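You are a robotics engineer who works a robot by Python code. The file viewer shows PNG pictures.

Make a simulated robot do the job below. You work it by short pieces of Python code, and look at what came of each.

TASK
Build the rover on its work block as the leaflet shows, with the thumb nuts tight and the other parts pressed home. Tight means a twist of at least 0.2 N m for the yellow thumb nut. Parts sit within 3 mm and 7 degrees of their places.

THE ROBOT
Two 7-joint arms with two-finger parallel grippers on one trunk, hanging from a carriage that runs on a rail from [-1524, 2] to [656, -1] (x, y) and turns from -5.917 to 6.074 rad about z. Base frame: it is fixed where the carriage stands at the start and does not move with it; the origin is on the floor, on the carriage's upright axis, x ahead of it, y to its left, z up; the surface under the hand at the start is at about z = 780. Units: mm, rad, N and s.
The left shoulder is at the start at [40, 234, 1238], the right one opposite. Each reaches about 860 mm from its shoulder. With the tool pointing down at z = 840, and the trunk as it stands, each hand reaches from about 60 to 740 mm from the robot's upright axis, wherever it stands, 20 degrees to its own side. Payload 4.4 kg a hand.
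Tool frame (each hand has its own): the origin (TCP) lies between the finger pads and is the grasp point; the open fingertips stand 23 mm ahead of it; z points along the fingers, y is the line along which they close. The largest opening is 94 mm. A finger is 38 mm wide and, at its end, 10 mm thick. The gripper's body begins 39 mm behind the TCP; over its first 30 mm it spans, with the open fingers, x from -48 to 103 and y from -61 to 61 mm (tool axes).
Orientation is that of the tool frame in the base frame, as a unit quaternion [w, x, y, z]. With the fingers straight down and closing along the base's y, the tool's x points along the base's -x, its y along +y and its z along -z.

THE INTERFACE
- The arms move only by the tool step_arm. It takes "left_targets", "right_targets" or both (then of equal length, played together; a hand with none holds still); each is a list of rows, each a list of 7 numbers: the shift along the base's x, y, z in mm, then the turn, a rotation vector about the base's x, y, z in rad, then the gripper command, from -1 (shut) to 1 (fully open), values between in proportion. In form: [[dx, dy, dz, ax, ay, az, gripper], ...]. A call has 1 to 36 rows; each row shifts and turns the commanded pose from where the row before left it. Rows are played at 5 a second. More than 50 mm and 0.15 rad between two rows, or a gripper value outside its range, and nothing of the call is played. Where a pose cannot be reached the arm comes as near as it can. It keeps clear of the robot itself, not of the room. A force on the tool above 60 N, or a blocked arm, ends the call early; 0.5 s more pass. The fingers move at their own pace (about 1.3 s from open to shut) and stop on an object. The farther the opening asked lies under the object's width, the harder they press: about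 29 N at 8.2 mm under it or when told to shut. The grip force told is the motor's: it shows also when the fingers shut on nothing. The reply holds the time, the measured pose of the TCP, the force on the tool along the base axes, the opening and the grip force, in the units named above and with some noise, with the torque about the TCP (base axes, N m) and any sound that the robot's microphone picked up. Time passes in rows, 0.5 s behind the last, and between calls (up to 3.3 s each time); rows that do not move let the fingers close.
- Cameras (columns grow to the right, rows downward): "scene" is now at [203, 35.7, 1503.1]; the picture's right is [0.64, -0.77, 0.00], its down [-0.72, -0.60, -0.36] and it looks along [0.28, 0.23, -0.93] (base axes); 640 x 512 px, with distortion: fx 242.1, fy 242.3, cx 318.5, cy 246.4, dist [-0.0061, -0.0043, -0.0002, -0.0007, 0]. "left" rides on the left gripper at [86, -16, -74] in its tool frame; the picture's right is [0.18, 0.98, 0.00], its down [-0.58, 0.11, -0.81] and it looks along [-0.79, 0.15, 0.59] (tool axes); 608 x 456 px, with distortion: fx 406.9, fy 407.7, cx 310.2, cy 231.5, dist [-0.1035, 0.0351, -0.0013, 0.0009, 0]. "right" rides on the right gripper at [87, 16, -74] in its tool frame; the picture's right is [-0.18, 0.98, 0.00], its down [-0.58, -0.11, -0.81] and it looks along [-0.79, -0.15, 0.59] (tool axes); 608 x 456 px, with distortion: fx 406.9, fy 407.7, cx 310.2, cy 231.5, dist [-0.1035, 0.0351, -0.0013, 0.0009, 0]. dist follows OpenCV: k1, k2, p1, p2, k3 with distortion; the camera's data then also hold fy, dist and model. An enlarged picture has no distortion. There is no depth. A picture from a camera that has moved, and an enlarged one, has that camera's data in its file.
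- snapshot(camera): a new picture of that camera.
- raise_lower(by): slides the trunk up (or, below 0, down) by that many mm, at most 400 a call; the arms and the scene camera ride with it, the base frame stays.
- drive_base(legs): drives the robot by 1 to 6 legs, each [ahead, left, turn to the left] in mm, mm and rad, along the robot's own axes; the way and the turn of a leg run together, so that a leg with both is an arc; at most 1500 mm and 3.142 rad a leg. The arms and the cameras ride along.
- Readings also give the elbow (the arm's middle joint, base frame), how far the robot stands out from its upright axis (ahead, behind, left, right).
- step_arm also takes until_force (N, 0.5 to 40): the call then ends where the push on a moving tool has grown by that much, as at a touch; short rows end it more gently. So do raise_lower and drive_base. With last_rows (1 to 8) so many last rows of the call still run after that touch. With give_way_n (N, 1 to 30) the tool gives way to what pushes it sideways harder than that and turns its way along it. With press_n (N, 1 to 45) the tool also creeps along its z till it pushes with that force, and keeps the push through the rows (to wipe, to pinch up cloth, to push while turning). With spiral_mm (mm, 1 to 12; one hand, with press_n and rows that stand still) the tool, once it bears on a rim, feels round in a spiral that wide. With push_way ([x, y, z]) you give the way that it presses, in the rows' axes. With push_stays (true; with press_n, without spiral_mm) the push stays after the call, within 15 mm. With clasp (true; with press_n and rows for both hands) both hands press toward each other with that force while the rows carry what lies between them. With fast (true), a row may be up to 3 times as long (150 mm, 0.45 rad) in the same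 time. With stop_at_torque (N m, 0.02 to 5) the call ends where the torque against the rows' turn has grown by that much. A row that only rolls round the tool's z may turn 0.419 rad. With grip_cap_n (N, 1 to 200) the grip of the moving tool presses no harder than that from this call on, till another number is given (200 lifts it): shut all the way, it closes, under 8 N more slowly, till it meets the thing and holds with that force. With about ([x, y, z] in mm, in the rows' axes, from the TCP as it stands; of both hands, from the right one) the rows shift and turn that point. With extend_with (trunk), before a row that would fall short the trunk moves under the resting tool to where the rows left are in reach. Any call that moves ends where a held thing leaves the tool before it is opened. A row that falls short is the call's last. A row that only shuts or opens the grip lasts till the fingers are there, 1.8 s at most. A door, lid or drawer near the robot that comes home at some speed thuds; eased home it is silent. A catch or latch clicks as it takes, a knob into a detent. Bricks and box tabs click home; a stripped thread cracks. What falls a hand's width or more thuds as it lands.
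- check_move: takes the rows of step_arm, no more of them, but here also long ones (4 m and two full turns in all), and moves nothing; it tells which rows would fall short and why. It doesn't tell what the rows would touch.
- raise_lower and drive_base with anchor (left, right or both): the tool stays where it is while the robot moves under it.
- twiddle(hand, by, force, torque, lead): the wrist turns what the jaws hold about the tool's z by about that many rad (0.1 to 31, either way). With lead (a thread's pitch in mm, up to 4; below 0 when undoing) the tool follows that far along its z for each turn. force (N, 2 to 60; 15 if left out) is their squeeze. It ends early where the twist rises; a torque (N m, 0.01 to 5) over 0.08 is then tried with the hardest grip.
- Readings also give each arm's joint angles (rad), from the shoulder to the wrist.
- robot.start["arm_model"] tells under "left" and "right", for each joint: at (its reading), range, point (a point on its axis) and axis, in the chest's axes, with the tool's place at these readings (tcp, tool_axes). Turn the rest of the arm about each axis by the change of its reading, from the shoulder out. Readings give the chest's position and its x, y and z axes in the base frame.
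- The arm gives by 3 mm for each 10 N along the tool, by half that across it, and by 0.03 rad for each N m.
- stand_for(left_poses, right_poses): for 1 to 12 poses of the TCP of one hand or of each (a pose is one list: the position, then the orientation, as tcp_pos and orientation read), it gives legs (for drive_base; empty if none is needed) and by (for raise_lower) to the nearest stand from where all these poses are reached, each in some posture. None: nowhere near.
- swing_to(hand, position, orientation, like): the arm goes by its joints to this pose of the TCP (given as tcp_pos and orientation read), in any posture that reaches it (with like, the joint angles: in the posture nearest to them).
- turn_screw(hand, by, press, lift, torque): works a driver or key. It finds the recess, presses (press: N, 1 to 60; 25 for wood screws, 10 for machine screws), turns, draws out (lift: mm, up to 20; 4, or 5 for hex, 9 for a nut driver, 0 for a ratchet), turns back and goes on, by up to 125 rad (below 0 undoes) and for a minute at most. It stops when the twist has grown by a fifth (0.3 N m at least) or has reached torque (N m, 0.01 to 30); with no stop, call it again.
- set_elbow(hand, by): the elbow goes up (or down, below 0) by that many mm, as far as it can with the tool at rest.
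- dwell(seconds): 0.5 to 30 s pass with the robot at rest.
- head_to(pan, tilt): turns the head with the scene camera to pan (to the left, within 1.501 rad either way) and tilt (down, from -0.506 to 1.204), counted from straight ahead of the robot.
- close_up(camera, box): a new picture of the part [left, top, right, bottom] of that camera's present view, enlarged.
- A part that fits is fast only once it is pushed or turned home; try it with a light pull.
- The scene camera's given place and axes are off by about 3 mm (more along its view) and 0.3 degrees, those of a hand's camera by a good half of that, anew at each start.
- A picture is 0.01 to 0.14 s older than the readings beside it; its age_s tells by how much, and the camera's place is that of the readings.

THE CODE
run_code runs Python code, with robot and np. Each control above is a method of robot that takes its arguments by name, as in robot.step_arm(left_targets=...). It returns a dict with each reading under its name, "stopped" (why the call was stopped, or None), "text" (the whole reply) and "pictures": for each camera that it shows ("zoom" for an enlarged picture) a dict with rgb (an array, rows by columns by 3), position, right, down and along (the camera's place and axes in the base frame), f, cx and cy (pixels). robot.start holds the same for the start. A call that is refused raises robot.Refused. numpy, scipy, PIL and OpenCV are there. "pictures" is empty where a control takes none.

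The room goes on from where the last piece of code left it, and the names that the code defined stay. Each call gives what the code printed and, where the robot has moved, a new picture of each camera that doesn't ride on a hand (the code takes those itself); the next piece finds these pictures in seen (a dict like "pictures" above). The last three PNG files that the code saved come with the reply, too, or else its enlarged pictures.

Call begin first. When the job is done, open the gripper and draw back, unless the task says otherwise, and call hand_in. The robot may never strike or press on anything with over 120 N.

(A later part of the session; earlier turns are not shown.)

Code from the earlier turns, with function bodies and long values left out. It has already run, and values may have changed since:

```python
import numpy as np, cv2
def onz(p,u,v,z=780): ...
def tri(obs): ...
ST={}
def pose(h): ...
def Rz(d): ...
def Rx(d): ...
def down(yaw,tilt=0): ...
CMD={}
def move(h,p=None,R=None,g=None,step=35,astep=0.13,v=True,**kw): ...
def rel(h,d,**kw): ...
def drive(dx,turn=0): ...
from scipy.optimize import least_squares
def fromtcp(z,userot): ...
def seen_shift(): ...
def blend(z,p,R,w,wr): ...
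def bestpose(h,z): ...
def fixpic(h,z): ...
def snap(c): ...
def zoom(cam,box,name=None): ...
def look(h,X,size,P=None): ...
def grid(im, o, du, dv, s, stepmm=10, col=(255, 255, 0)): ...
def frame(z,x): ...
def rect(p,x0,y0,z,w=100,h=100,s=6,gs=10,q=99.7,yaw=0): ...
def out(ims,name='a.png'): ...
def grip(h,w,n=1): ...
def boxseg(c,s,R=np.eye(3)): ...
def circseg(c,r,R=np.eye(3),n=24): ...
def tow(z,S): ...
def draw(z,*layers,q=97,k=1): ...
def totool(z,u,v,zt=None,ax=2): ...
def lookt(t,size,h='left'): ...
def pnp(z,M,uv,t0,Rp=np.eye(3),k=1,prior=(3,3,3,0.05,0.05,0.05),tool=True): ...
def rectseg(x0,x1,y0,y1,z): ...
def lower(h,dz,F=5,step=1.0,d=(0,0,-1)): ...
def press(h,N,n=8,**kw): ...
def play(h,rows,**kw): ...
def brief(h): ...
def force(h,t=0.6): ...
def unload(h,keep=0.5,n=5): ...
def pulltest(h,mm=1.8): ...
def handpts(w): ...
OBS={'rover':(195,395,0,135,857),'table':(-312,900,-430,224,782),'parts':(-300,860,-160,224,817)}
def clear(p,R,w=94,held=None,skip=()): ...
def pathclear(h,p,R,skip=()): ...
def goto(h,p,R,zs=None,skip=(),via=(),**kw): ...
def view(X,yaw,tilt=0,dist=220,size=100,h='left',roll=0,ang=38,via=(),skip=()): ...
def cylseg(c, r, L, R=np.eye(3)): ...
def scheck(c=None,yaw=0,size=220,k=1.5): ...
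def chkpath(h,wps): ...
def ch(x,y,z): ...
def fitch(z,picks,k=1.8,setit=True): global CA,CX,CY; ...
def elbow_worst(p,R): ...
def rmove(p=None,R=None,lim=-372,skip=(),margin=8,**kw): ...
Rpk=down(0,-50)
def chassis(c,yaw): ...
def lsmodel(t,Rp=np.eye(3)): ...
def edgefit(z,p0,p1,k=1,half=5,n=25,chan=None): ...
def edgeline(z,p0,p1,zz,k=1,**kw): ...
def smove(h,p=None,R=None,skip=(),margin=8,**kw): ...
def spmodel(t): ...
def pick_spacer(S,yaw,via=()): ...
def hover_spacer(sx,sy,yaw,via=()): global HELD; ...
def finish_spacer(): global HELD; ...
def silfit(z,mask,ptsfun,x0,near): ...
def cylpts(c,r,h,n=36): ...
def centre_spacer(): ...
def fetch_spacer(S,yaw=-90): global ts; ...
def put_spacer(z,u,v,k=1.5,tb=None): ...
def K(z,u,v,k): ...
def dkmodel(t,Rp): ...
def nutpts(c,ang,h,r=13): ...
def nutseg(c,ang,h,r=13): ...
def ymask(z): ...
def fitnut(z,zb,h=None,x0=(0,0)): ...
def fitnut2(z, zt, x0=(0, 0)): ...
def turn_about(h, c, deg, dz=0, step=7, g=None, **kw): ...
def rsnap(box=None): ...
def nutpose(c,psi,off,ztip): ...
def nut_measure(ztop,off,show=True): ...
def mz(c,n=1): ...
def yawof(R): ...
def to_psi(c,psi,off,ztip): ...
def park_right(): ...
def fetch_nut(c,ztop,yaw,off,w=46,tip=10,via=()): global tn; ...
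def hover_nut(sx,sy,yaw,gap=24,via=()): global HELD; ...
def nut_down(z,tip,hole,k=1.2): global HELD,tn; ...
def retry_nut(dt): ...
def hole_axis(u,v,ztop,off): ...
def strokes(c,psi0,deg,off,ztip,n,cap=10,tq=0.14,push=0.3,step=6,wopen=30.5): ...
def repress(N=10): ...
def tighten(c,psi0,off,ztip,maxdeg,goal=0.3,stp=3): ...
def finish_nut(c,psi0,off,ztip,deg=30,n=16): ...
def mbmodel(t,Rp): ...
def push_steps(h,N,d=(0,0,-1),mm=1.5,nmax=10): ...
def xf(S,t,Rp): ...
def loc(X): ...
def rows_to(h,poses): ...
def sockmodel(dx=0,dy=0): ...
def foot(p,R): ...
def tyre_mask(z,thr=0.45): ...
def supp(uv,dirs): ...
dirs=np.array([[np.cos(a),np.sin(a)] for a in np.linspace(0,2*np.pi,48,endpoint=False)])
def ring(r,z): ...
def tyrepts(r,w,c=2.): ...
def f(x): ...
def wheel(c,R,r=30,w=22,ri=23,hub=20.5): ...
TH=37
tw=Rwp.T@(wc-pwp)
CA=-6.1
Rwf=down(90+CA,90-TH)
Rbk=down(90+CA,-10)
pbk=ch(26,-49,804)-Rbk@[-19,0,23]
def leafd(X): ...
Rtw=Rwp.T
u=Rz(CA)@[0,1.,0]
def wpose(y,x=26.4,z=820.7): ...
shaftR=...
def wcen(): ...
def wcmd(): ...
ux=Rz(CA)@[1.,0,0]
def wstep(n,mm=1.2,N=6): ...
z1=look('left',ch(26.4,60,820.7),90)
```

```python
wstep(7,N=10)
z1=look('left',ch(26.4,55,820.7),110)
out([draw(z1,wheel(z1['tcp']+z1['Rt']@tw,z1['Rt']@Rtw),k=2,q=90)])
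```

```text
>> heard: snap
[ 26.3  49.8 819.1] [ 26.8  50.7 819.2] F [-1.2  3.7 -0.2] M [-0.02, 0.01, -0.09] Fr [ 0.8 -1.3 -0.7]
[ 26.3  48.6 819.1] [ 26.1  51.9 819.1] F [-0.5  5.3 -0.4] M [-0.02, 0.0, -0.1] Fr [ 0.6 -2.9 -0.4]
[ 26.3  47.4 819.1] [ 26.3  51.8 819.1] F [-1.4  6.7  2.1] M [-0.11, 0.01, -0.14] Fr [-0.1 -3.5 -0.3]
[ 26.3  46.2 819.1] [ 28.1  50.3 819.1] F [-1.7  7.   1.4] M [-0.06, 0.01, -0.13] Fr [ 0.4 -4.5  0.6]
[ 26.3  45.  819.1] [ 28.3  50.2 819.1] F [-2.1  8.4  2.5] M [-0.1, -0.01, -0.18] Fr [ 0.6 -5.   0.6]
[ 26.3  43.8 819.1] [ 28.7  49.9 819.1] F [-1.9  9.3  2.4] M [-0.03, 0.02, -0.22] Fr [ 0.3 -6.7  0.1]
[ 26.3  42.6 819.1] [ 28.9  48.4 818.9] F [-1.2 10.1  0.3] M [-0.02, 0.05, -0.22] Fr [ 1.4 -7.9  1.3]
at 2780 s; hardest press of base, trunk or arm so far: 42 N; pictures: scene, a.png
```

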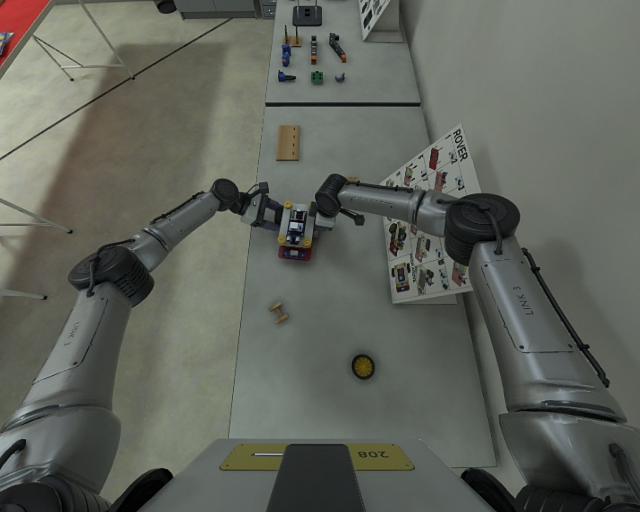

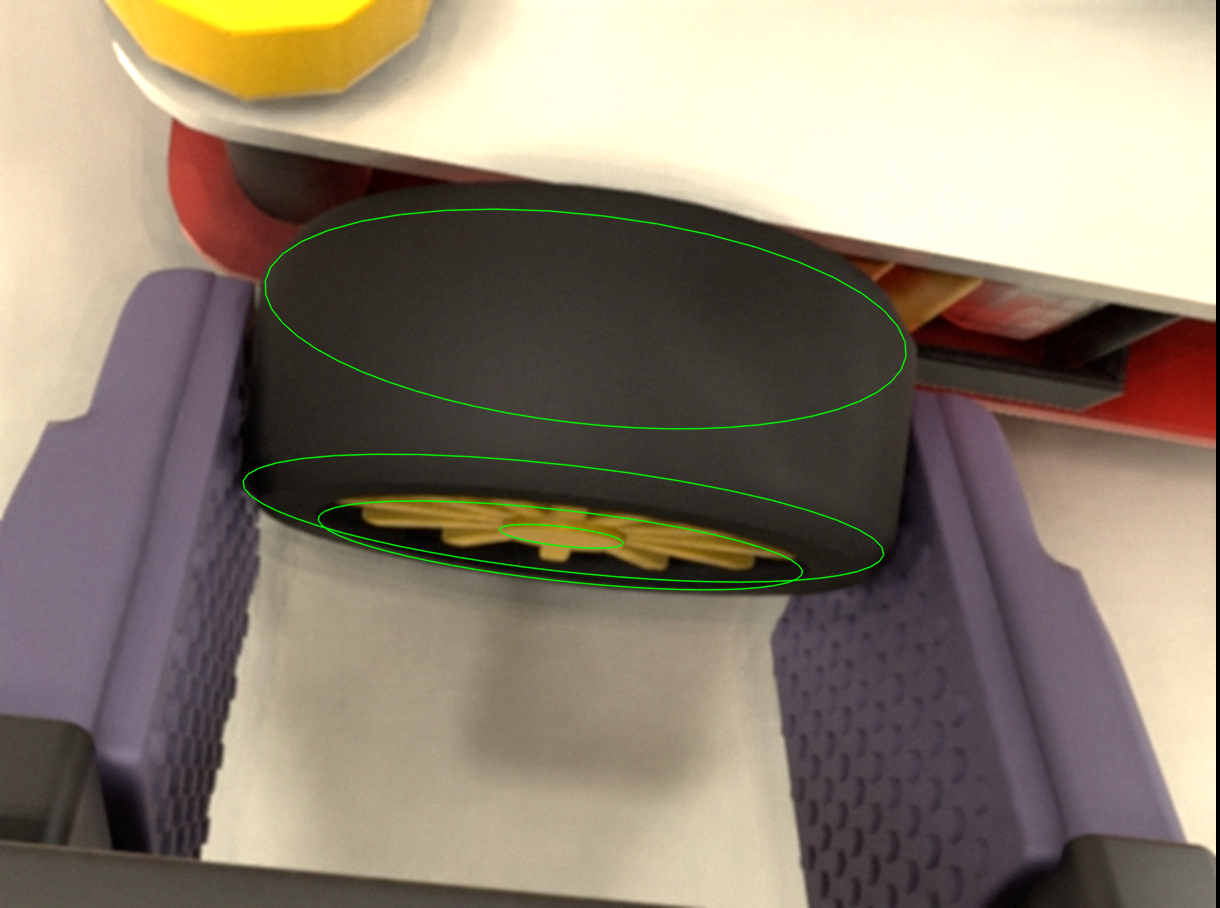

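```python
move('left',CMD['left']['p']+u*7.5,step=1.5); print(force('left'),wcen(),wcmd())
move('right',CMD['right']['p']-u*30,step=8)
move('right',CMD['right']['p']+[0,0,70],step=20)
za=look('left',ch(26.4,55,820.7),110)
move('left',CMD['left']['p']+u*3,step=1); print(force('left'),wcen(),wcmd())
zb=look('left',ch(26.4,58,820.7),110)
out([draw(za,k=1.5,q=90),draw(zb,k=1.5,q=90)])
```

```text
left p [346.1 144.7 821.9] cmd [344.1 144.3 821.8] yaw 84.0 F [-0.7, 1.1, -0.3] M [0.03, -0.01, -0.03] w 58.9 gf 28.8 
[-0.6  2.1  0.3] [ 28.556  50.786 819.16 ] [ 26.529  50.177 819.076]
right p [324.3 -39.3 823.3] cmd [323.9 -39.7 823.4] yaw 84.0 F [-0.6, 0.6, 0.8] M [0.05, 0.04, 0.01] w 23.9 gf 0.1 elb [150.0, -305.7, 1127.5]
right p [323.1 -38.6 893.8] cmd [323.8 -39.7 893.5] yaw 84.0 F [-0.1, 0.4, -0.8] M [0.03, 0.01, 0.0] w 23.9 gf 0.2 elb [157.4, -329.5, 1169.7]
left p [345.4 144.5 821.4] cmd [344.4 147.3 821.8] yaw 84.1 F [-1.5, -3.4, 2.9] M [-0.1, 0.05, 0.01] w 58.9 gf 28.7 
[-1.5 -2.9  3.6] [ 28.008  50.614 818.76 ] [ 26.529  53.177 819.076]
at 2787 s; hardest press of base, trunk or arm so far: 42 N; pictures: scene, a.png
```

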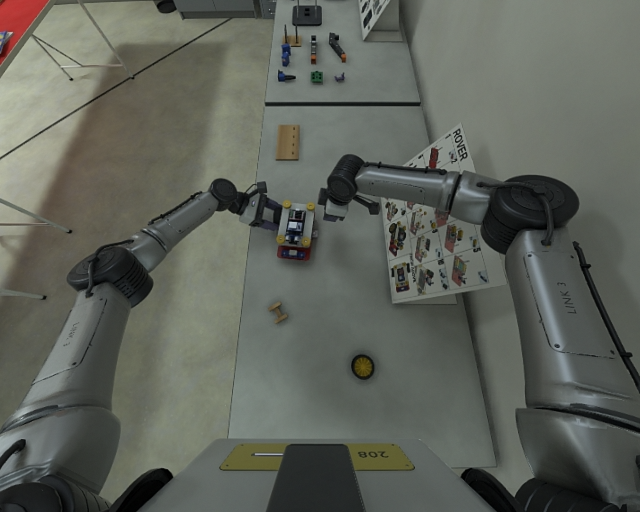

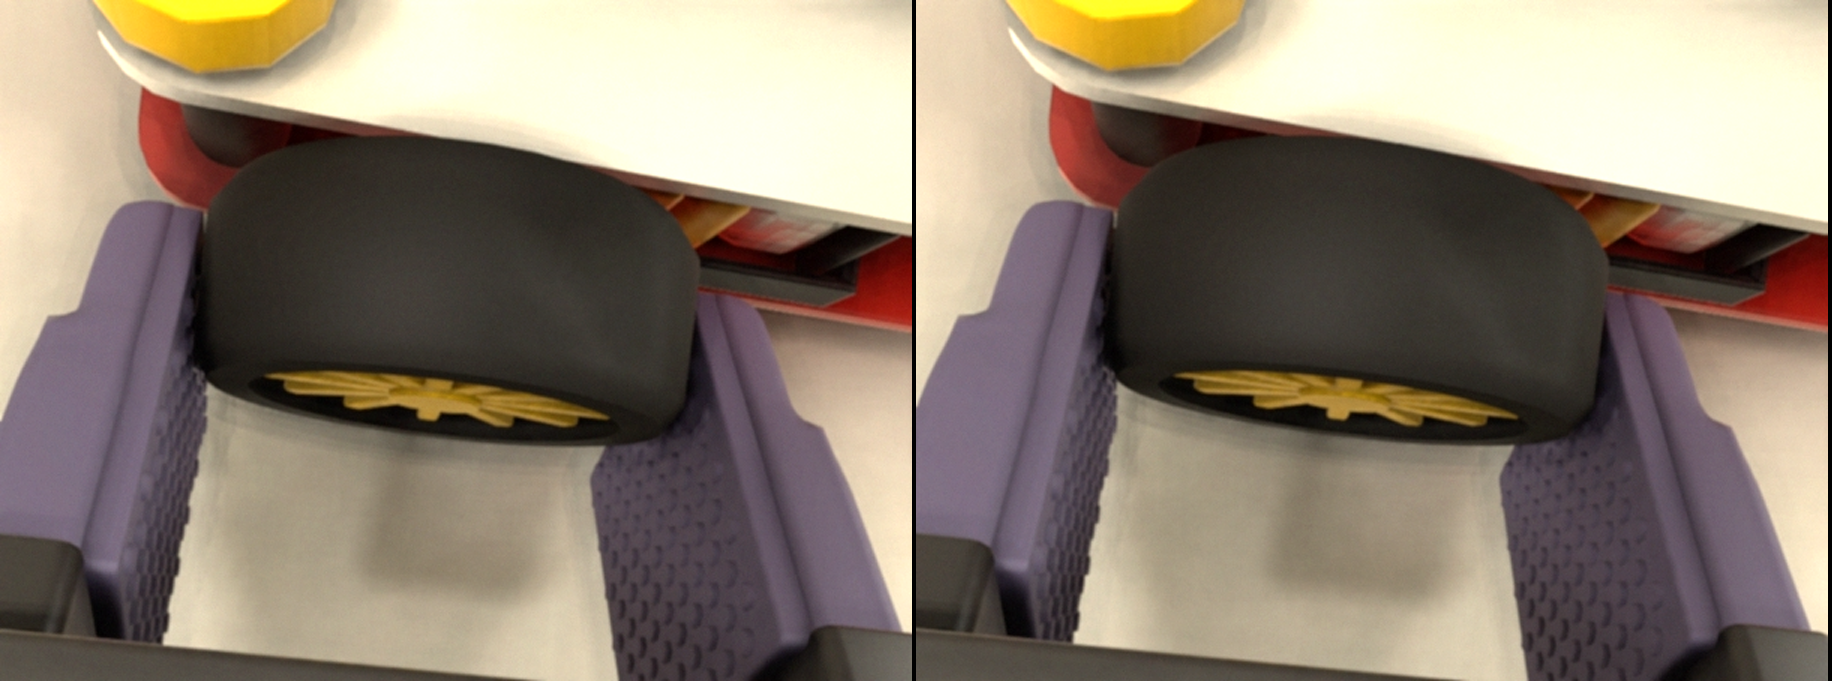

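```python
print([loc(onz(*K(zb,u_-916,v_,1.5),844.5)).round(1) for u_,v_ in [(1120,96),(1500,165),(1826,219)]])
print([loc(onz(*K(zb,u_-916,v_,1.5),809)).round(1) for u_,v_ in [(1660,298),(1826,324)]])
print(loc(zb['tcp']+zb['Rt']@tw))
```

```text
[array([ 56.4,  50.4, 844.5]), array([ 18.2,  50.5, 844.5]), array([-18.6,  50.1, 844.5])]
[array([-18.4,  49.8, 809. ]), array([-45.3,  49.8, 809. ])]
[ 27.954  52.032 818.779]
at 2787 s; hardest press of base, trunk or arm so far: 42 N; pictures: none, as the robot has not moved
```

```python
move('left',CMD['left']['p']-u*1.8+ux*1.0+[0,0,0.5],step=2)
c=CMD['left']; W0=c['p']+c['R']@tw; print(W0)
R2=Rz(6.3)@c['R']; W1=W0+np.array([-12.5,2.6,0.2])
p2=W1-R2@tw
move('left',p2,R2,step=1.0,astep=0.008,until_force=10)
print(force('left'),ST['left_moment'])
unload('left',keep=0)
grip('left',78); HELD=None
move('left',CMD['left']['p']+np.array([0,30,25]),step=8,until_force=4)
move('left',CMD['left']['p']+np.array([0,20,90]),step=20)
```

```text
left p [345.5 144.7 821.6] cmd [345.2 145.4 822.3] yaw 83.9 F [0.0, -1.5, 1.1] M [-0.07, 0.01, -0.03] w 58.9 gf 28.8 
[341.889 114.27  819.576]
left p [331.9 147.8 821.1] cmd [329.5 148.1 822.4] yaw 90.0 F [1.6, 0.9, -0.5] M [-0.04, 0.0, -0.01] w 58.9 gf 28.8 
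[ 1.   0.5 -0.4] [-0.02, -0.03, -0.04]
left p [331.8 147.9 821.1] cmd [330.7 147.7 821.4] yaw 90.2 F [-0.4, -0.7, -0.2] M [0.02, 0.01, -0.02] w 58.9 gf 29.1 
left p [331.7 147.8 821.1] cmd [330.7 147.7 821.4] yaw 90.0 F [-0.1, 0.1, -0.1] M [-0.05, 0.0, 0.0] w 77.8 gf 0.2 
left p [332.6 178.6 847.5] cmd [331.5 178.1 846.9] yaw 90.2 F [-0.5, 1.0, 0.1] M [-0.01, 0.0, 0.05] w 77.8 gf 0.0 
left p [333.3 199.  936.4] cmd [332.1 198.4 936.7] yaw 90.2 F [-0.4, -0.2, -1.5] M [0.03, 0.03, -0.06] w 77.8 gf 0.1
at 2798 s; hardest press of base, trunk or arm so far: 42 N; pictures: scene
```

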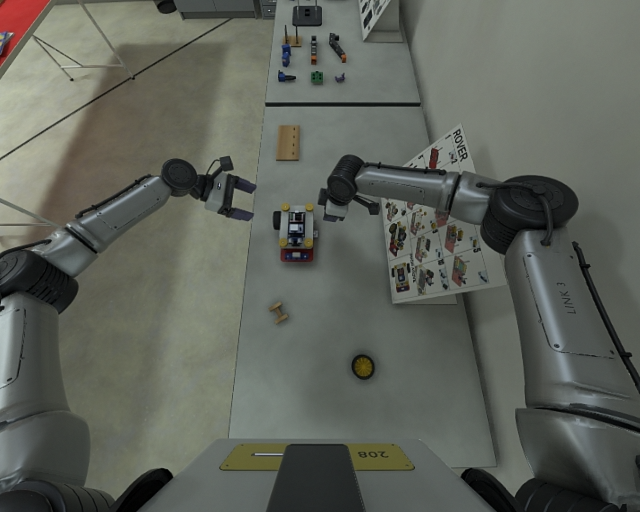

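```python
OBS['rover']=(190,384,0,142,884)
rmove(pbk+[0,-25,130],Rbk,margin=0)
grip('right',6)
rmove(pbk+[20,-25,190],down(45,-15))
rx=ST['robot x, y, heading'][0]
rmove([rx+640,-60,1150],down(0,-25))
rmove([rx+790,-110,1290],Rpk)
smove('left',[300,190,1000],down(40,20))
CX,CY,CA=304.8,64.4,0.
grip('left',90)
zt=view(ch(0,0,850),0,10,dist=260,size=220,ang=35)
zgap=view(ch(26,51,845),0,10,dist=230,size=80,ang=35)
def deckmodel():
    S=[]
    for x in(-62,56):
        for y in(-37,37): S+=circseg(ch(x,y,855.5),2.2)
    return S+[(ch(-60,s*50,844.5),ch(55,s*50,844.5)) for s in(-1,1)]
out([draw(zt,deckmodel(),k=1.8,q=95),draw(zgap,deckmodel(),k=1.3,q=95)])
```

```text
right p [328.3 -33.4 954.4] cmd [327.4 -33.  953.5] yaw 83.9 F [0.1, 0.1, -1.0] M [0.01, 0.01, 0.0] w 23.9 gf 0.2 elb [160.7, -327.7, 1203.3]
right p [327.8 -32.1 954.3] cmd [327.4 -32.9 953.6] yaw 83.9 F [0.0, -0.6, -0.4] M [0.03, 0.01, -0.01] w 6.0 gf 0.1 elb [159.9, -329.9, 1198.9]
right p [ 346.9  -32.5 1013.4] cmd [ 347.2  -32.9 1013.2] yaw 45.1 F [-0.8, -0.5, 0.2] M [0.01, 0.03, 0.02] w 6.0 gf 0.0 elb [158.1, -340.5, 1231.5]
right p [ 400.6  -59.7 1150. ] cmd [ 401.7  -60.1 1150. ] yaw -0.2 F [-0.1, -0.5, 0.2] M [0.03, 0.02, -0.01] w 6.0 gf 0.0 elb [153.0, -335.1, 1311.5]
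right p [ 550.4 -110.3 1289.4] cmd [ 551.6 -110.1 1289.8] yaw -0.0 F [-0.1, 0.8, -0.5] M [0.01, 0.0, -0.01] w 6.0 gf 0.1 elb [157.9, -289.3, 1336.9]
left p [299.2 190.4 999.8] cmd [299.8 190.1 999.9] yaw 40.3 F [0.4, -0.2, 0.9] M [0.0, 0.02, -0.01] w 77.8 gf 0.1 
left p [300.1 190.4 999.9] cmd [299.9 190.2 999.9] yaw 40.3 F [0.1, -0.3, 0.5] M [-0.01, -0.01, -0.01] w 89.6 gf 0.1
at 2813 s; hardest press of base, trunk or arm so far: 42 N; pictures: scene, a.png
```

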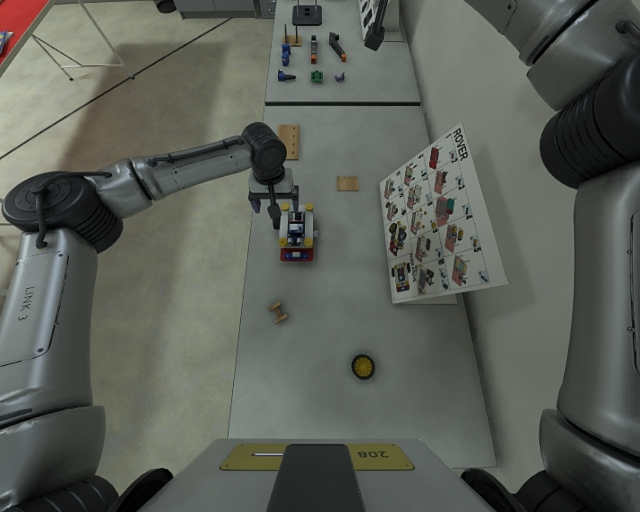

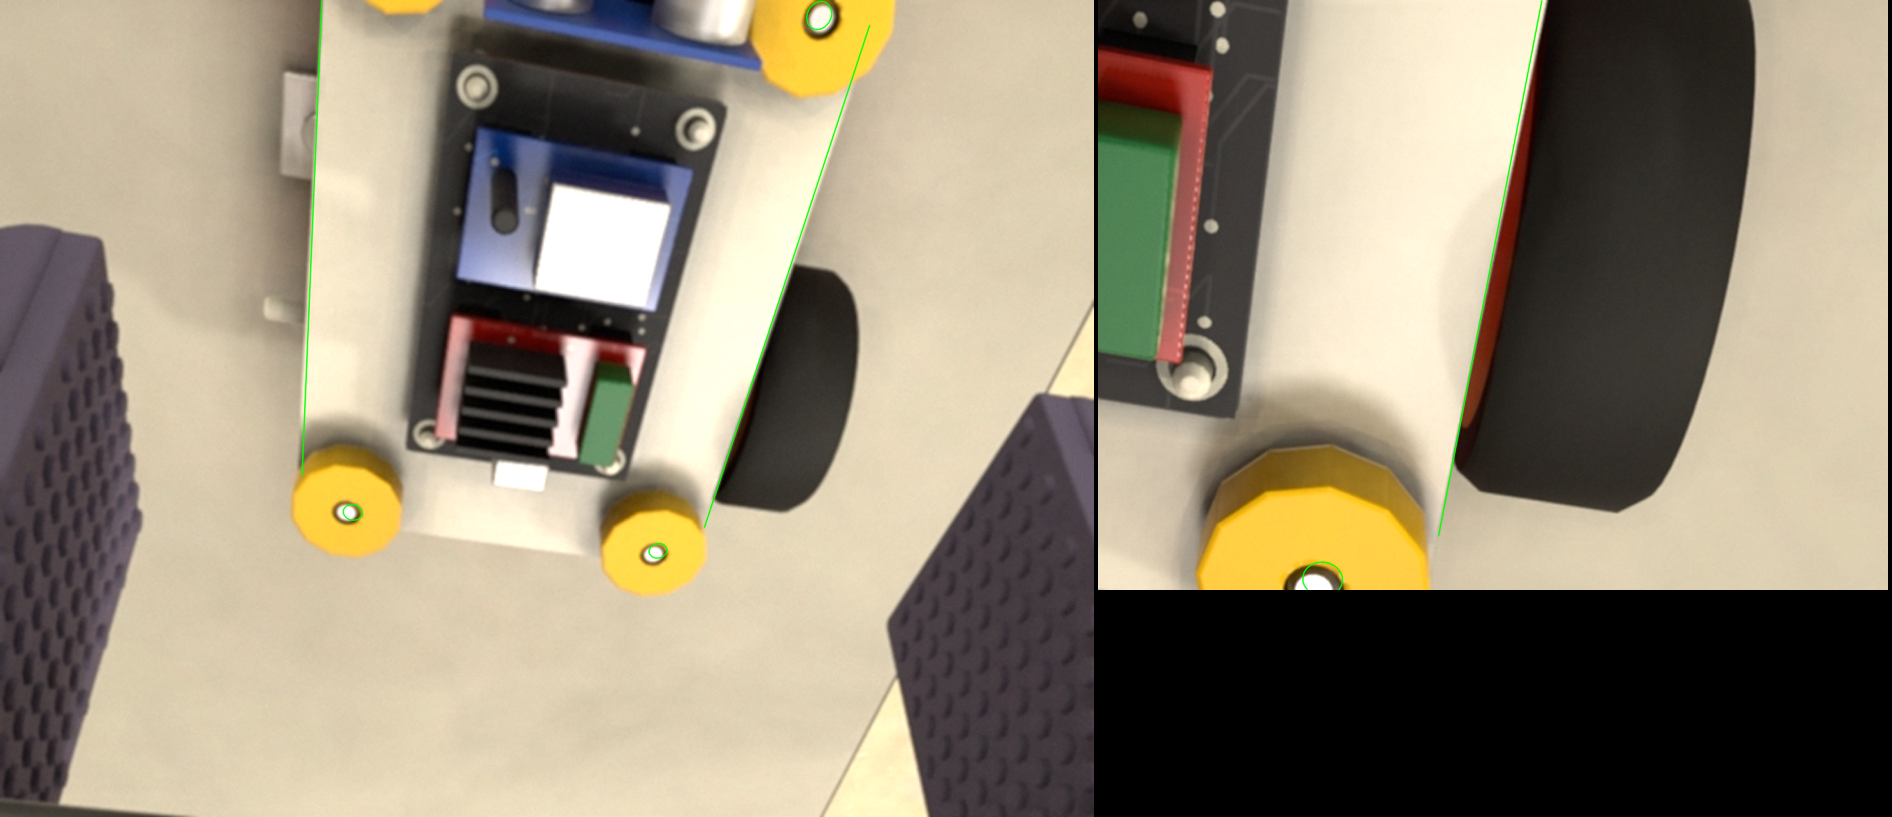

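```python
fitch(zt,[((-62,37,855),(821,18)),((56,-37,855),(347,512)),((56,37,855),(654,554)),((-39,-21,850.6),(477,87)),((-39,21,850.6),(695,129))],k=1.8); print(CX,CY,CA)
Rwl=down(-90+CA,90-TH); pwl=ch(26,-52,819.4)-Rwl@tw
rx=ST['robot x, y, heading'][0]
for RX in(-250,-180,-110):
    sh=np.array([rx-RX,0,0]); print(RX)
    chkpath('left',[(pwl+sh+[0,-20,200],down(-45,10)),(pwl+sh+[0,-30,100],Rwl),(pwl+sh+[0,-30,0],Rwl),(pwl+sh,Rwl)])
smove('left',[250,60,1000],down(0,0))
drive(-300)
Xw=np.array([-88,-119,795.])
zw2=view(Xw,-90,0,dist=200,size=110,ang=45)
zw3=view(Xw,0,0,dist=200,size=110,ang=45)
out([draw(zw3,k=1.5),draw(zw2,k=1.5)])
```

```text
dx,dy,dyaw,dz [ 0.13 -0.19 -0.66  0.67] rms 0.57
304.9307122612583 64.20838391656706 -0.6633988756064152
-250
left hand would fall short: row 2, 3, 4 (row 2: joint 2 at its end (1 is at the shoulder); short by 23.0 mm and 0.244 rad; the last pose is in reach with the trunk moved by -100.0 mm; with extend_with the robot looks for a place from which the rows are in reach)
-180
left hand would fall short: row 3 (row 3: joint 2, 6 at its end (1 is at the shoulder); short by 11.0 mm and 0.0 rad; another posture of the arm reaches the last pose; with extend_with the robot looks for a place from which the rows are in reach)
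-110
every row is in reach
left p [249.6  61.5 999.9] cmd [ 249.9   60.3 1000. ] yaw 0.1 F [0.3, -0.1, 0.1] M [-0.03, -0.01, 0.02] w 89.6 gf 0.1 
robot [-539.4, 0.5, 1241.6] [-541.7, 2.4, 0.002] [820.0, 94.0, 434.0, 363.0] None
at 2827 s; hardest press of base, trunk or arm so far: 42 N; pictures: scene, a.png
```

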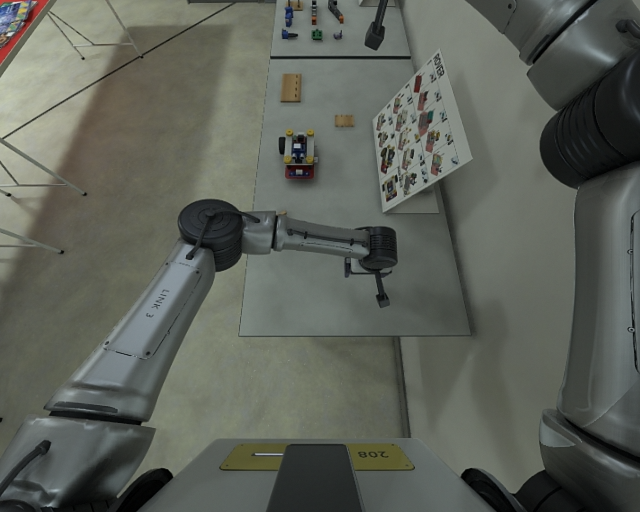

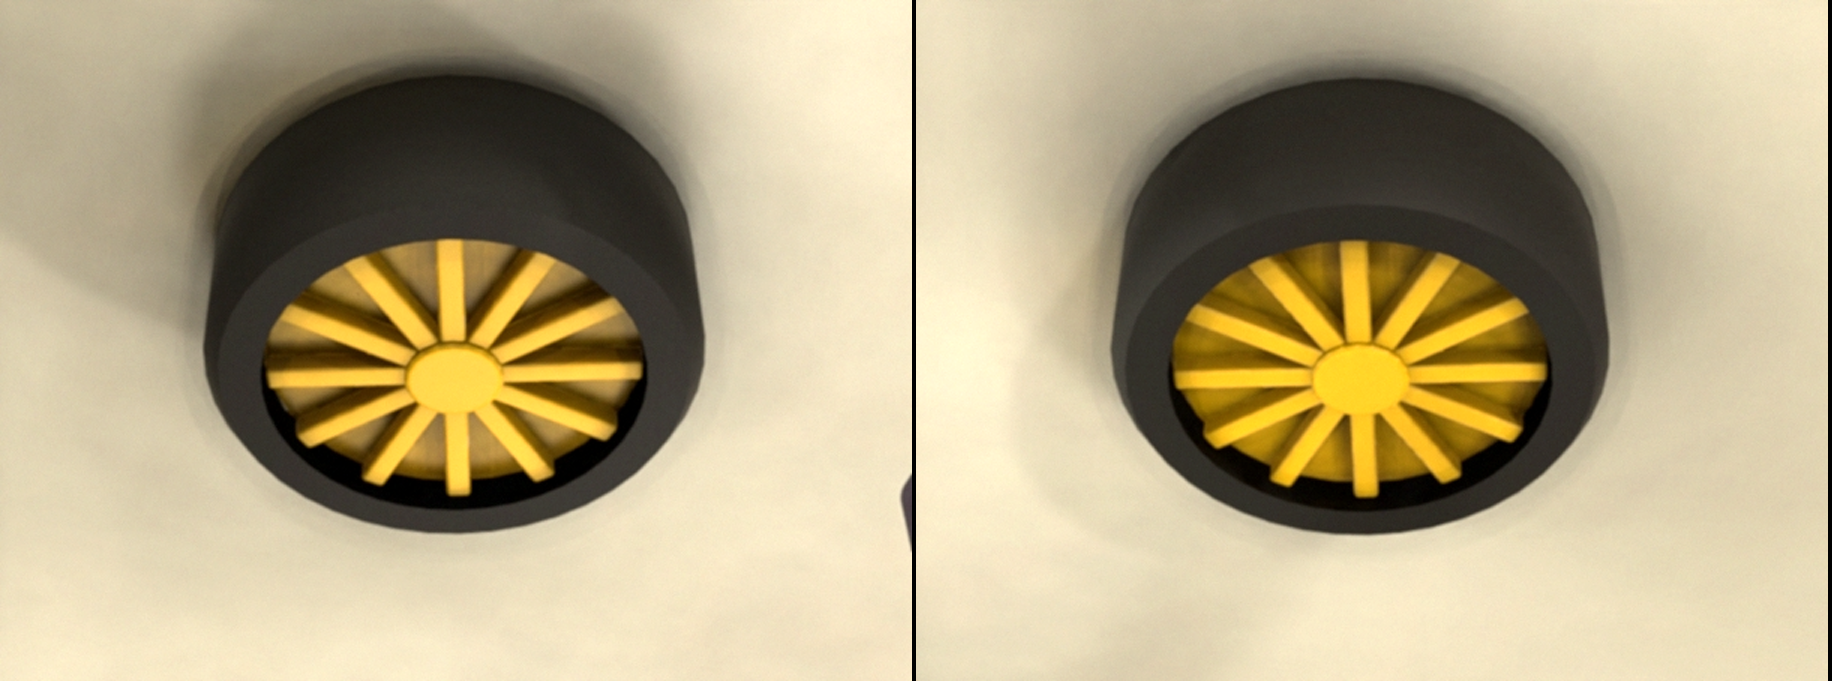

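```python
H2,e=tri([K(zw3,454,379,1.5),K(zw2,1361-916,380,1.5)]); print(H2,e)
obs=[]
for z in (zw2,zw3):
    m,m0=tyre_mask(z); yy,xx=np.nonzero(m); obs.append((z,supp(np.stack([xx,yy],1).astype(float),dirs)+0.5))
s=least_squares(f,[-88,-119,30,22,2]); print(s.x,s.fun.std())
rx=ST['robot x, y, heading'][0]
for TH2 in(37,41):
  for RX in(-180,-130,-80,-30):
    sh=np.array([rx-RX,0,0]); print(TH2,RX)
    Rl=down(-90+CA,90-TH2); pl=pwl
    chkpath('left',[(pl+sh+[0,-20,200],down(-45,10)),(pl+sh+[0,-30,80],Rl),(pl+sh+[0,-30,0],Rl),(pl+sh,Rl),(pl+sh+[0,-30,0],down(-90,90-TH2+8))])
```

```text
[ -89.123 -119.249  801.245] [0.44, 0.44]
[ -89.221 -119.997   30.124   20.957    0.953] 2.9400976609828113
37 -180
left hand would fall short: row 3, 5 (row 3: joint 2, 6 at its end (1 is at the shoulder); short by 10.0 mm and 0.0 rad; the last pose is in reach with the trunk moved by -200.0 mm; with extend_with the robot looks for a place from which the rows are in reach)
37 -130
left hand would fall short: row 5 (row 5: joint 2, 6 at its end (1 is at the shoulder); short by 4.0 mm and 0.017 rad; the last pose is in reach with the trunk moved by -100.0 mm; with extend_with the robot looks for a place from which the rows are in reach)
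37 -80
every row is in reach
37 -30
every row is in reach
41 -180
left hand would fall short: row 5 (row 5: joint 2, 6 at its end (1 is at the shoulder); short by 11.0 mm and 0.052 rad; the last pose is in reach with the trunk moved by -50.0 mm; with extend_with the robot looks for a place from which the rows are in reach)
41 -130
every row is in reach
41 -80
every row is in reach
41 -30
every row is in reach
at 2827 s; hardest press of base, trunk or arm so far: 42 N; pictures: scene
```

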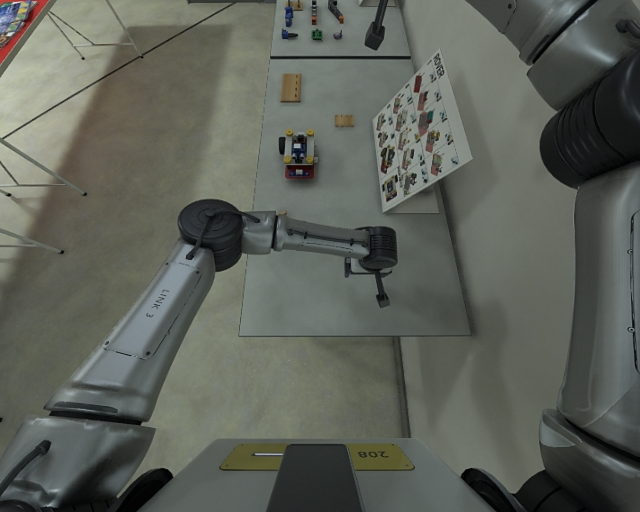

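```python
TH=40
wc=np.array([-89.2,-119.4,780]); Rwp=down(0,-TH)
pwp=wc+np.array([-3.3,0,1.5])-Rwp@[19,0,23]; print(pwp)
tw=Rwp.T@(wc-pwp); aw=Rwp.T@np.array([0,0,-1.]); Rtw=Rwp.T
grip('left',76)
chkpath('left',[(pwp+[0,0,100],Rwp),(pwp,Rwp)])
goto('left',pwp+[0,0,90],Rwp)
move('left',pwp+[0,0,30],Rwp,step=12,until_force=4)
z1=look('left',wc+[0,0,11],110)
a=draw(z1,wheel(wc,np.eye(3)),k=1.5,q=90)
move('left',pwp+[0,0,6],Rwp,step=5,until_force=3)
z1=look('left',wc+[0,0,11],110)
out([a,draw(z1,wheel(wc,np.eye(3)),k=1.5,q=90)]); print(z1['position'])
```

```text
[ -92.729 -119.4    811.332]
left p [-141.5 -130.5  863.6] cmd [-140.8 -129.5  863. ] yaw 0.3 F [1.0, -0.3, 1.3] M [0.04, -0.02, -0.03] w 76.0 gf 0.1 
every row is in reach
left p [ -92.3 -118.4  901.6] cmd [ -92.7 -119.3  901.4] yaw -0.1 F [-0.6, 0.1, -0.4] M [0.0, -0.01, 0.01] w 76.0 gf 0.1 
left p [ -92.7 -118.5  841.3] cmd [ -92.7 -119.3  841.3] yaw -0.1 F [-0.7, -0.2, -0.3] M [0.01, 0.0, 0.02] w 76.0 gf 0.0 
left p [ -92.  -119.   817.8] cmd [ -92.6 -119.3  817.4] yaw -0.1 F [-0.4, 0.6, 0.1] M [-0.02, 0.01, 0.0] w 76.0 gf 0.0 
[-206.335 -135.711  818.83 ]
at 2836 s; hardest press of base, trunk or arm so far: 42 N; pictures: scene, a.png
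```

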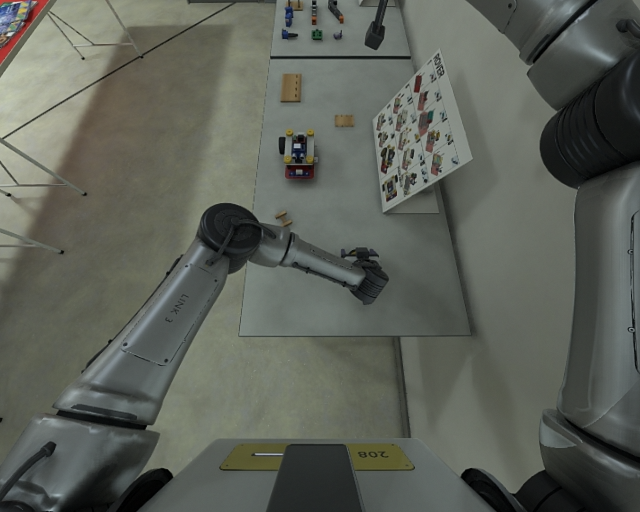

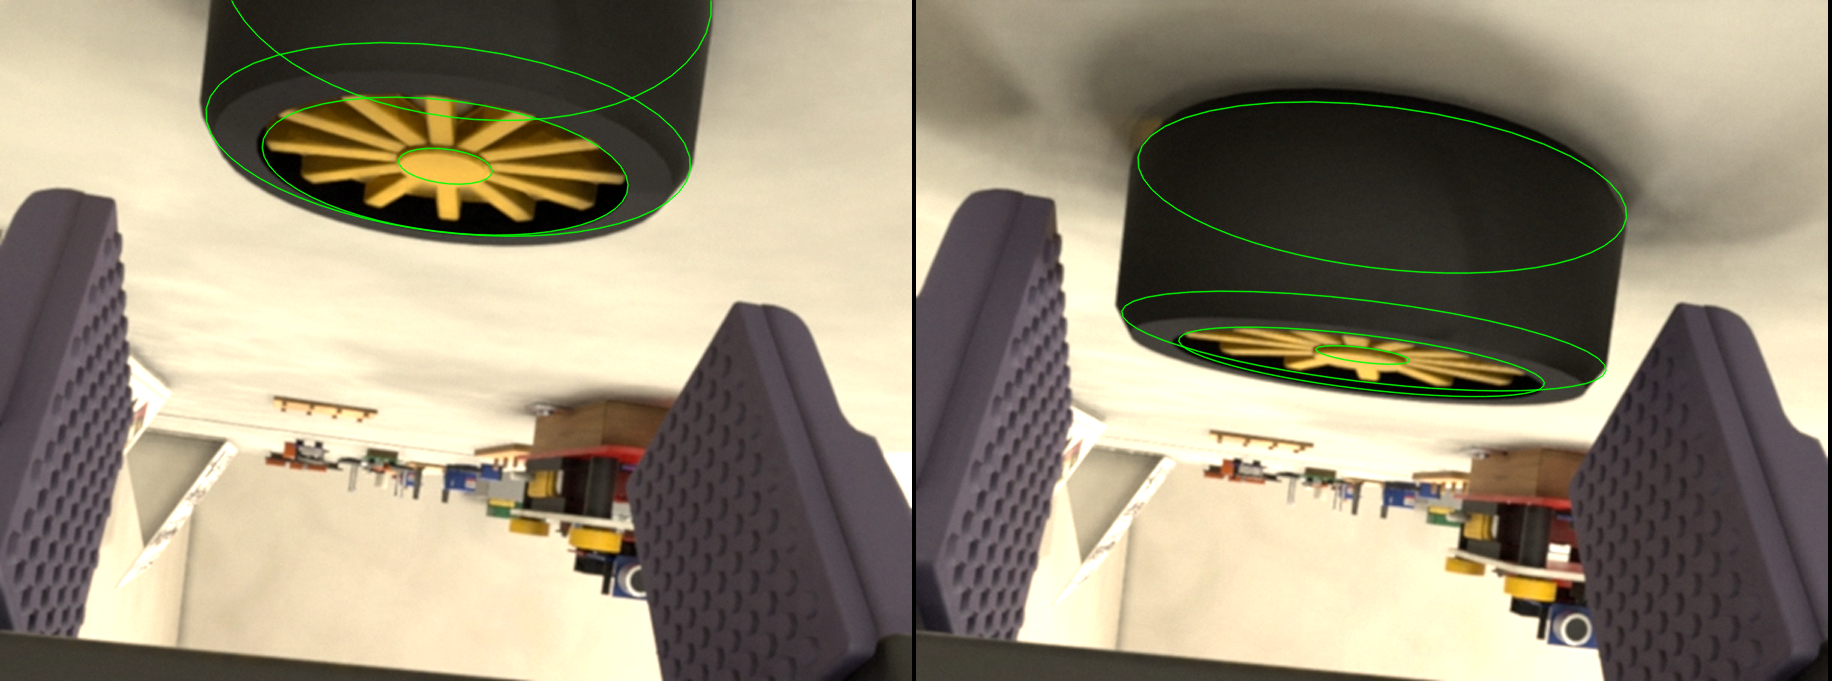

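```python
move('left',pwp+[0,-0.3,0],Rwp,step=2,until_force=3)
grip('left',0)
print(force('left'))
zg0=lookt(tw-aw*11,100)
rel('left',[0,0,30],step=8)
zg=lookt(tw-aw*11,100)
out([draw(z,wheel(z['tcp']+z['Rt']@tw,z['Rt']@Rtw),k=1.5,q=90) for z in (zg0,zg)])
```

```text
left p [ -91.4 -119.3  812.4] cmd [ -92.6 -119.7  811.5] yaw -0.1 F [-0.6, 0.2, 0.6] M [-0.01, 0.0, 0.01] w 76.0 gf 0.0 
left p [ -91.4 -119.1  812.4] cmd [ -92.6 -119.7  811.5] yaw -0.1 F [0.4, 0.5, 0.4] M [0.03, -0.01, -0.02] w 58.0 gf 28.8 
[-0.1  0.1 -0.9]
left p [ -90.5 -118.3  840. ] cmd [ -92.3 -119.5  841.3] yaw -0.3 F [0.0, 0.0, -0.4] M [0.0, 0.02, 0.01] w 58.0 gf 28.7
at 2841 s; hardest press of base, trunk or arm so far: 42 N; pictures: scene, a.png
```

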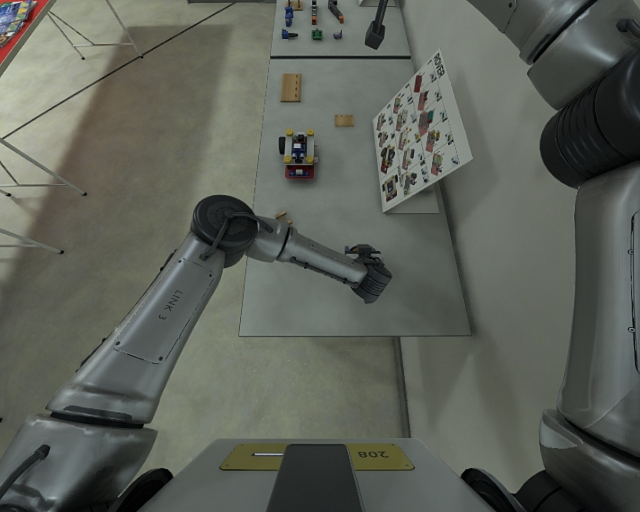

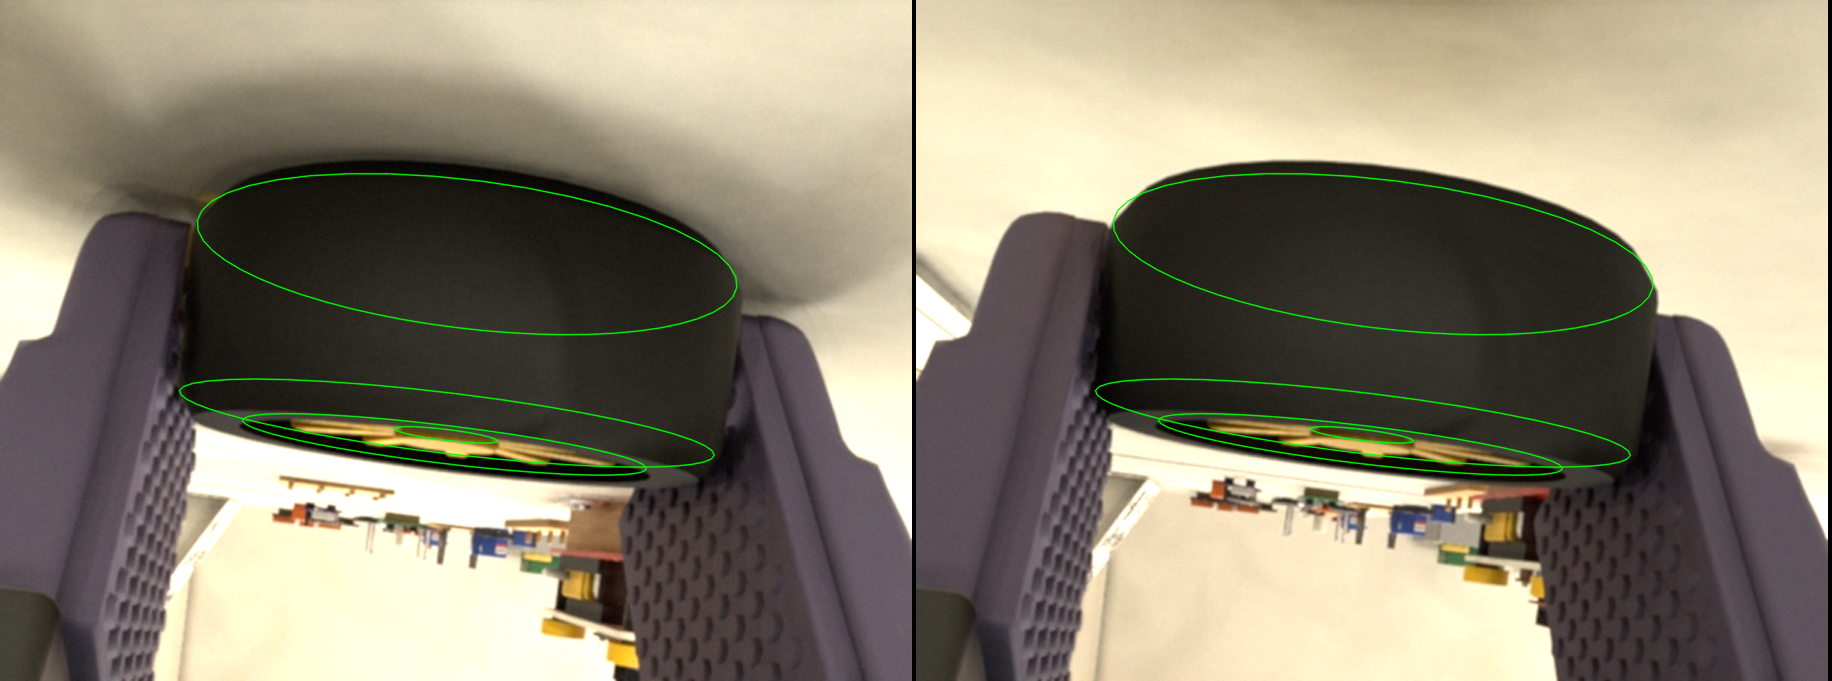

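```python
tw=tw-aw*0.6
HELD=np.array([tw+Rtw@p for p in tyrepts(30,22)[::6]])
rel('left',[0,0,100],step=25)
rx=ST['robot x, y, heading'][0]
smove('left',[rx+420,-10,1000],down(-45,10))
drive(-80-rx)
Rwf=down(-90+CA,90-TH); print(Rwf@aw)
u=Rz(CA)@[0,-1.,0]; ux=Rz(CA)@[1.,0,0]
def wpose(y,x=26.0,z=820.0): return ch(x,y,z)-Rwf@tw
smove('left',wpose(-80,z=920),Rwf)
print(ST['left_joint angles'],ST['left_elbow'])
smove('left',wpose(-78,z=865),Rwf,step=15)
print(ST['left_joint angles'],ST['left_elbow'])
z1=look('left',ch(26,-68,830),130)
shaftL=xf(circseg([0,0,0],2.7)+circseg([0,0,0.9],1.8),ch(26,-60.1,820.7),Rz(CA)@Rx(90))
out([draw(z1,wheel(z1['tcp']+z1['Rt']@tw,z1['Rt']@Rtw),shaftL,k=2,q=90)])
```

```text
left p [ -92.7 -117.2  942.7] cmd [ -92.4 -119.2  941.5] yaw -0.1 F [-0.4, 0.0, 0.8] M [0.0, 0.01, -0.01] w 58.0 gf 28.2 
left p [-120.2  -10.   999.7] cmd [-121.8  -10.  1000. ] yaw -45.0 F [-0.7, 0.0, -1.1] M [0.0, 0.0, 0.02] w 58.0 gf 28.3 
robot [-76.0, 0.1, 1236.5] [-72.1, -1.9, -0.001] [821.0, 94.0, 347.0, 361.0] None
[0.012 1.    0.   ]
left p [330.1 -47.7 922.4] cmd [329.9 -47.3 922.9] yaw -90.4 F [-0.3, 0.7, -0.2] M [-0.02, 0.01, -0.05] w 58.0 gf 28.9 
[1.501, -0.271, -2.129, 1.358, 1.667, -1.902, 0.052] [316.3, 109.3, 1192.7]
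left p [329.7 -45.4 868.9] cmd [329.7 -45.  868.7] yaw -90.9 F [0.2, 0.4, 0.0] M [0.0, 0.0, -0.03] w 58.0 gf 28.8 
[1.384, -0.297, -2.203, 1.251, 1.588, -1.843, 0.019] [308.9, 104.5, 1155.1]
at 2851 s; hardest press of base, trunk or arm so far: 42 N; pictures: scene, a.png
```

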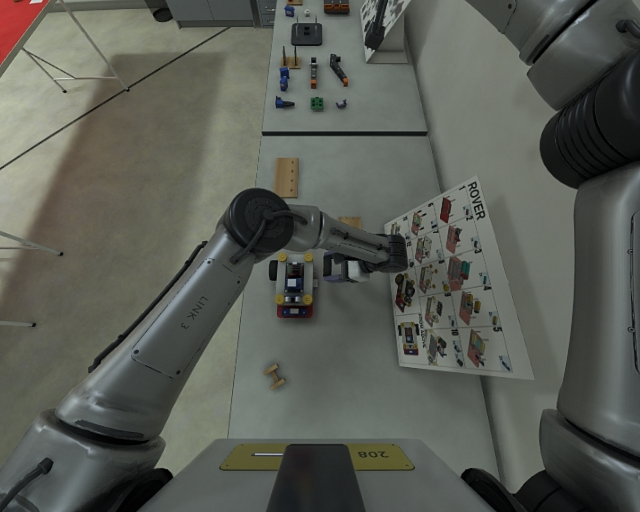

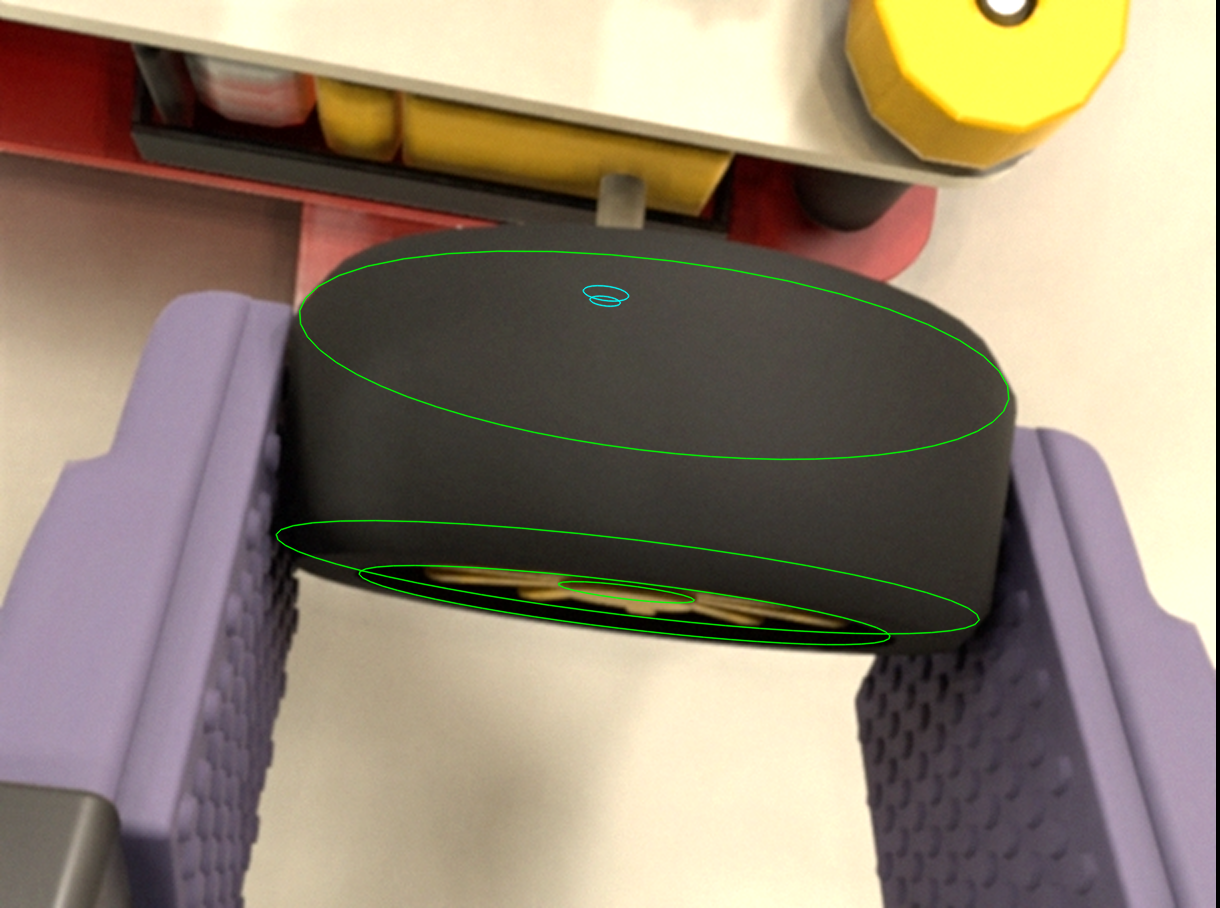

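```python
print([loc(onz(*K(z1,u_,v_,2),820.7)).round(2) for u_,v_ in [(599,182),(646,187),(595,222),(643,227)]], loc(z1['tcp']+z1['Rt']@tw), wcmd())
print('deck edge',[loc(onz(*K(z1,u_,v_,2),844.5)).round(2) for u_,v_ in [(20,6),(850,150)]])
move('left',wpose(-54.5,x=26.5,z=861),Rwf,step=4,until_force=3)
move('left',wpose(-54.5,x=26.5,z=856.5),Rwf,step=1.5,until_force=2.5)
for i in range(8):
    play('left',[[0,0,-1.0,0,0,0,-1]]); F=force('left',1.0); Fm=ST.get('left_mean force'); print(wcmd().round(2),wcen().round(2),F,Fm)
    if Fm[2]>1.2: break
```

```text
[array([ 23.78, -47.55, 820.7 ]), array([ 29.38, -47.19, 820.7 ]), array([ 23.83, -52.18, 820.7 ]), array([ 29.56, -51.82, 820.7 ])] [ 26.122 -78.557 864.994] [ 26.061 -78.211 865.122]
deck edge [array([-34.47, -50.02, 844.5 ]), array([ 46.95, -49.33, 844.5 ])]
left p [330.  -22.  865.8] cmd [330.3 -21.5 864.9] yaw -90.9 F [0.6, 0.6, -0.6] M [0.0, -0.03, -0.03] w 58.0 gf 29.1 
left p [329.1 -22.2 860.1] cmd [330.2 -21.5 860. ] yaw -90.8 F [0.0, 0.0, -1.1] M [0.01, 0.02, 0.01] w 58.0 gf 28.3 
[ 26.16 -54.75 855.44] [ 26.   -55.09 855.34] [ 0.   0.6 -0.5] [0.08, 0.11, -0.46]
[ 26.25 -54.77 854.6 ] [ 26.69 -54.98 855.54] [-0.2  0.4  0. ] [-0.31, -0.33, -0.37]
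[ 26.15 -54.71 853.72] [ 25.69 -54.49 854.54] [-0.4  0.5  0.2] [-0.04, 0.12, -0.46]
[ 26.13 -54.59 852.75] [ 25.98 -53.89 852.94] [ 0.1 -0.2 -0.8] [0.23, 0.03, -0.58]
[ 26.04 -54.65 851.8 ] [ 25.3  -55.19 852.14] [ 0.6 -0.3 -0.7] [0.1, 0.06, -0.25]
[ 26.09 -54.69 850.88] [ 26.48 -55.07 851.5 ] [0.1 0.6 2.1] [-0.17, -0.05, 1.47]
at 2864 s; hardest press of base, trunk or arm so far: 42 N; pictures: scene
```

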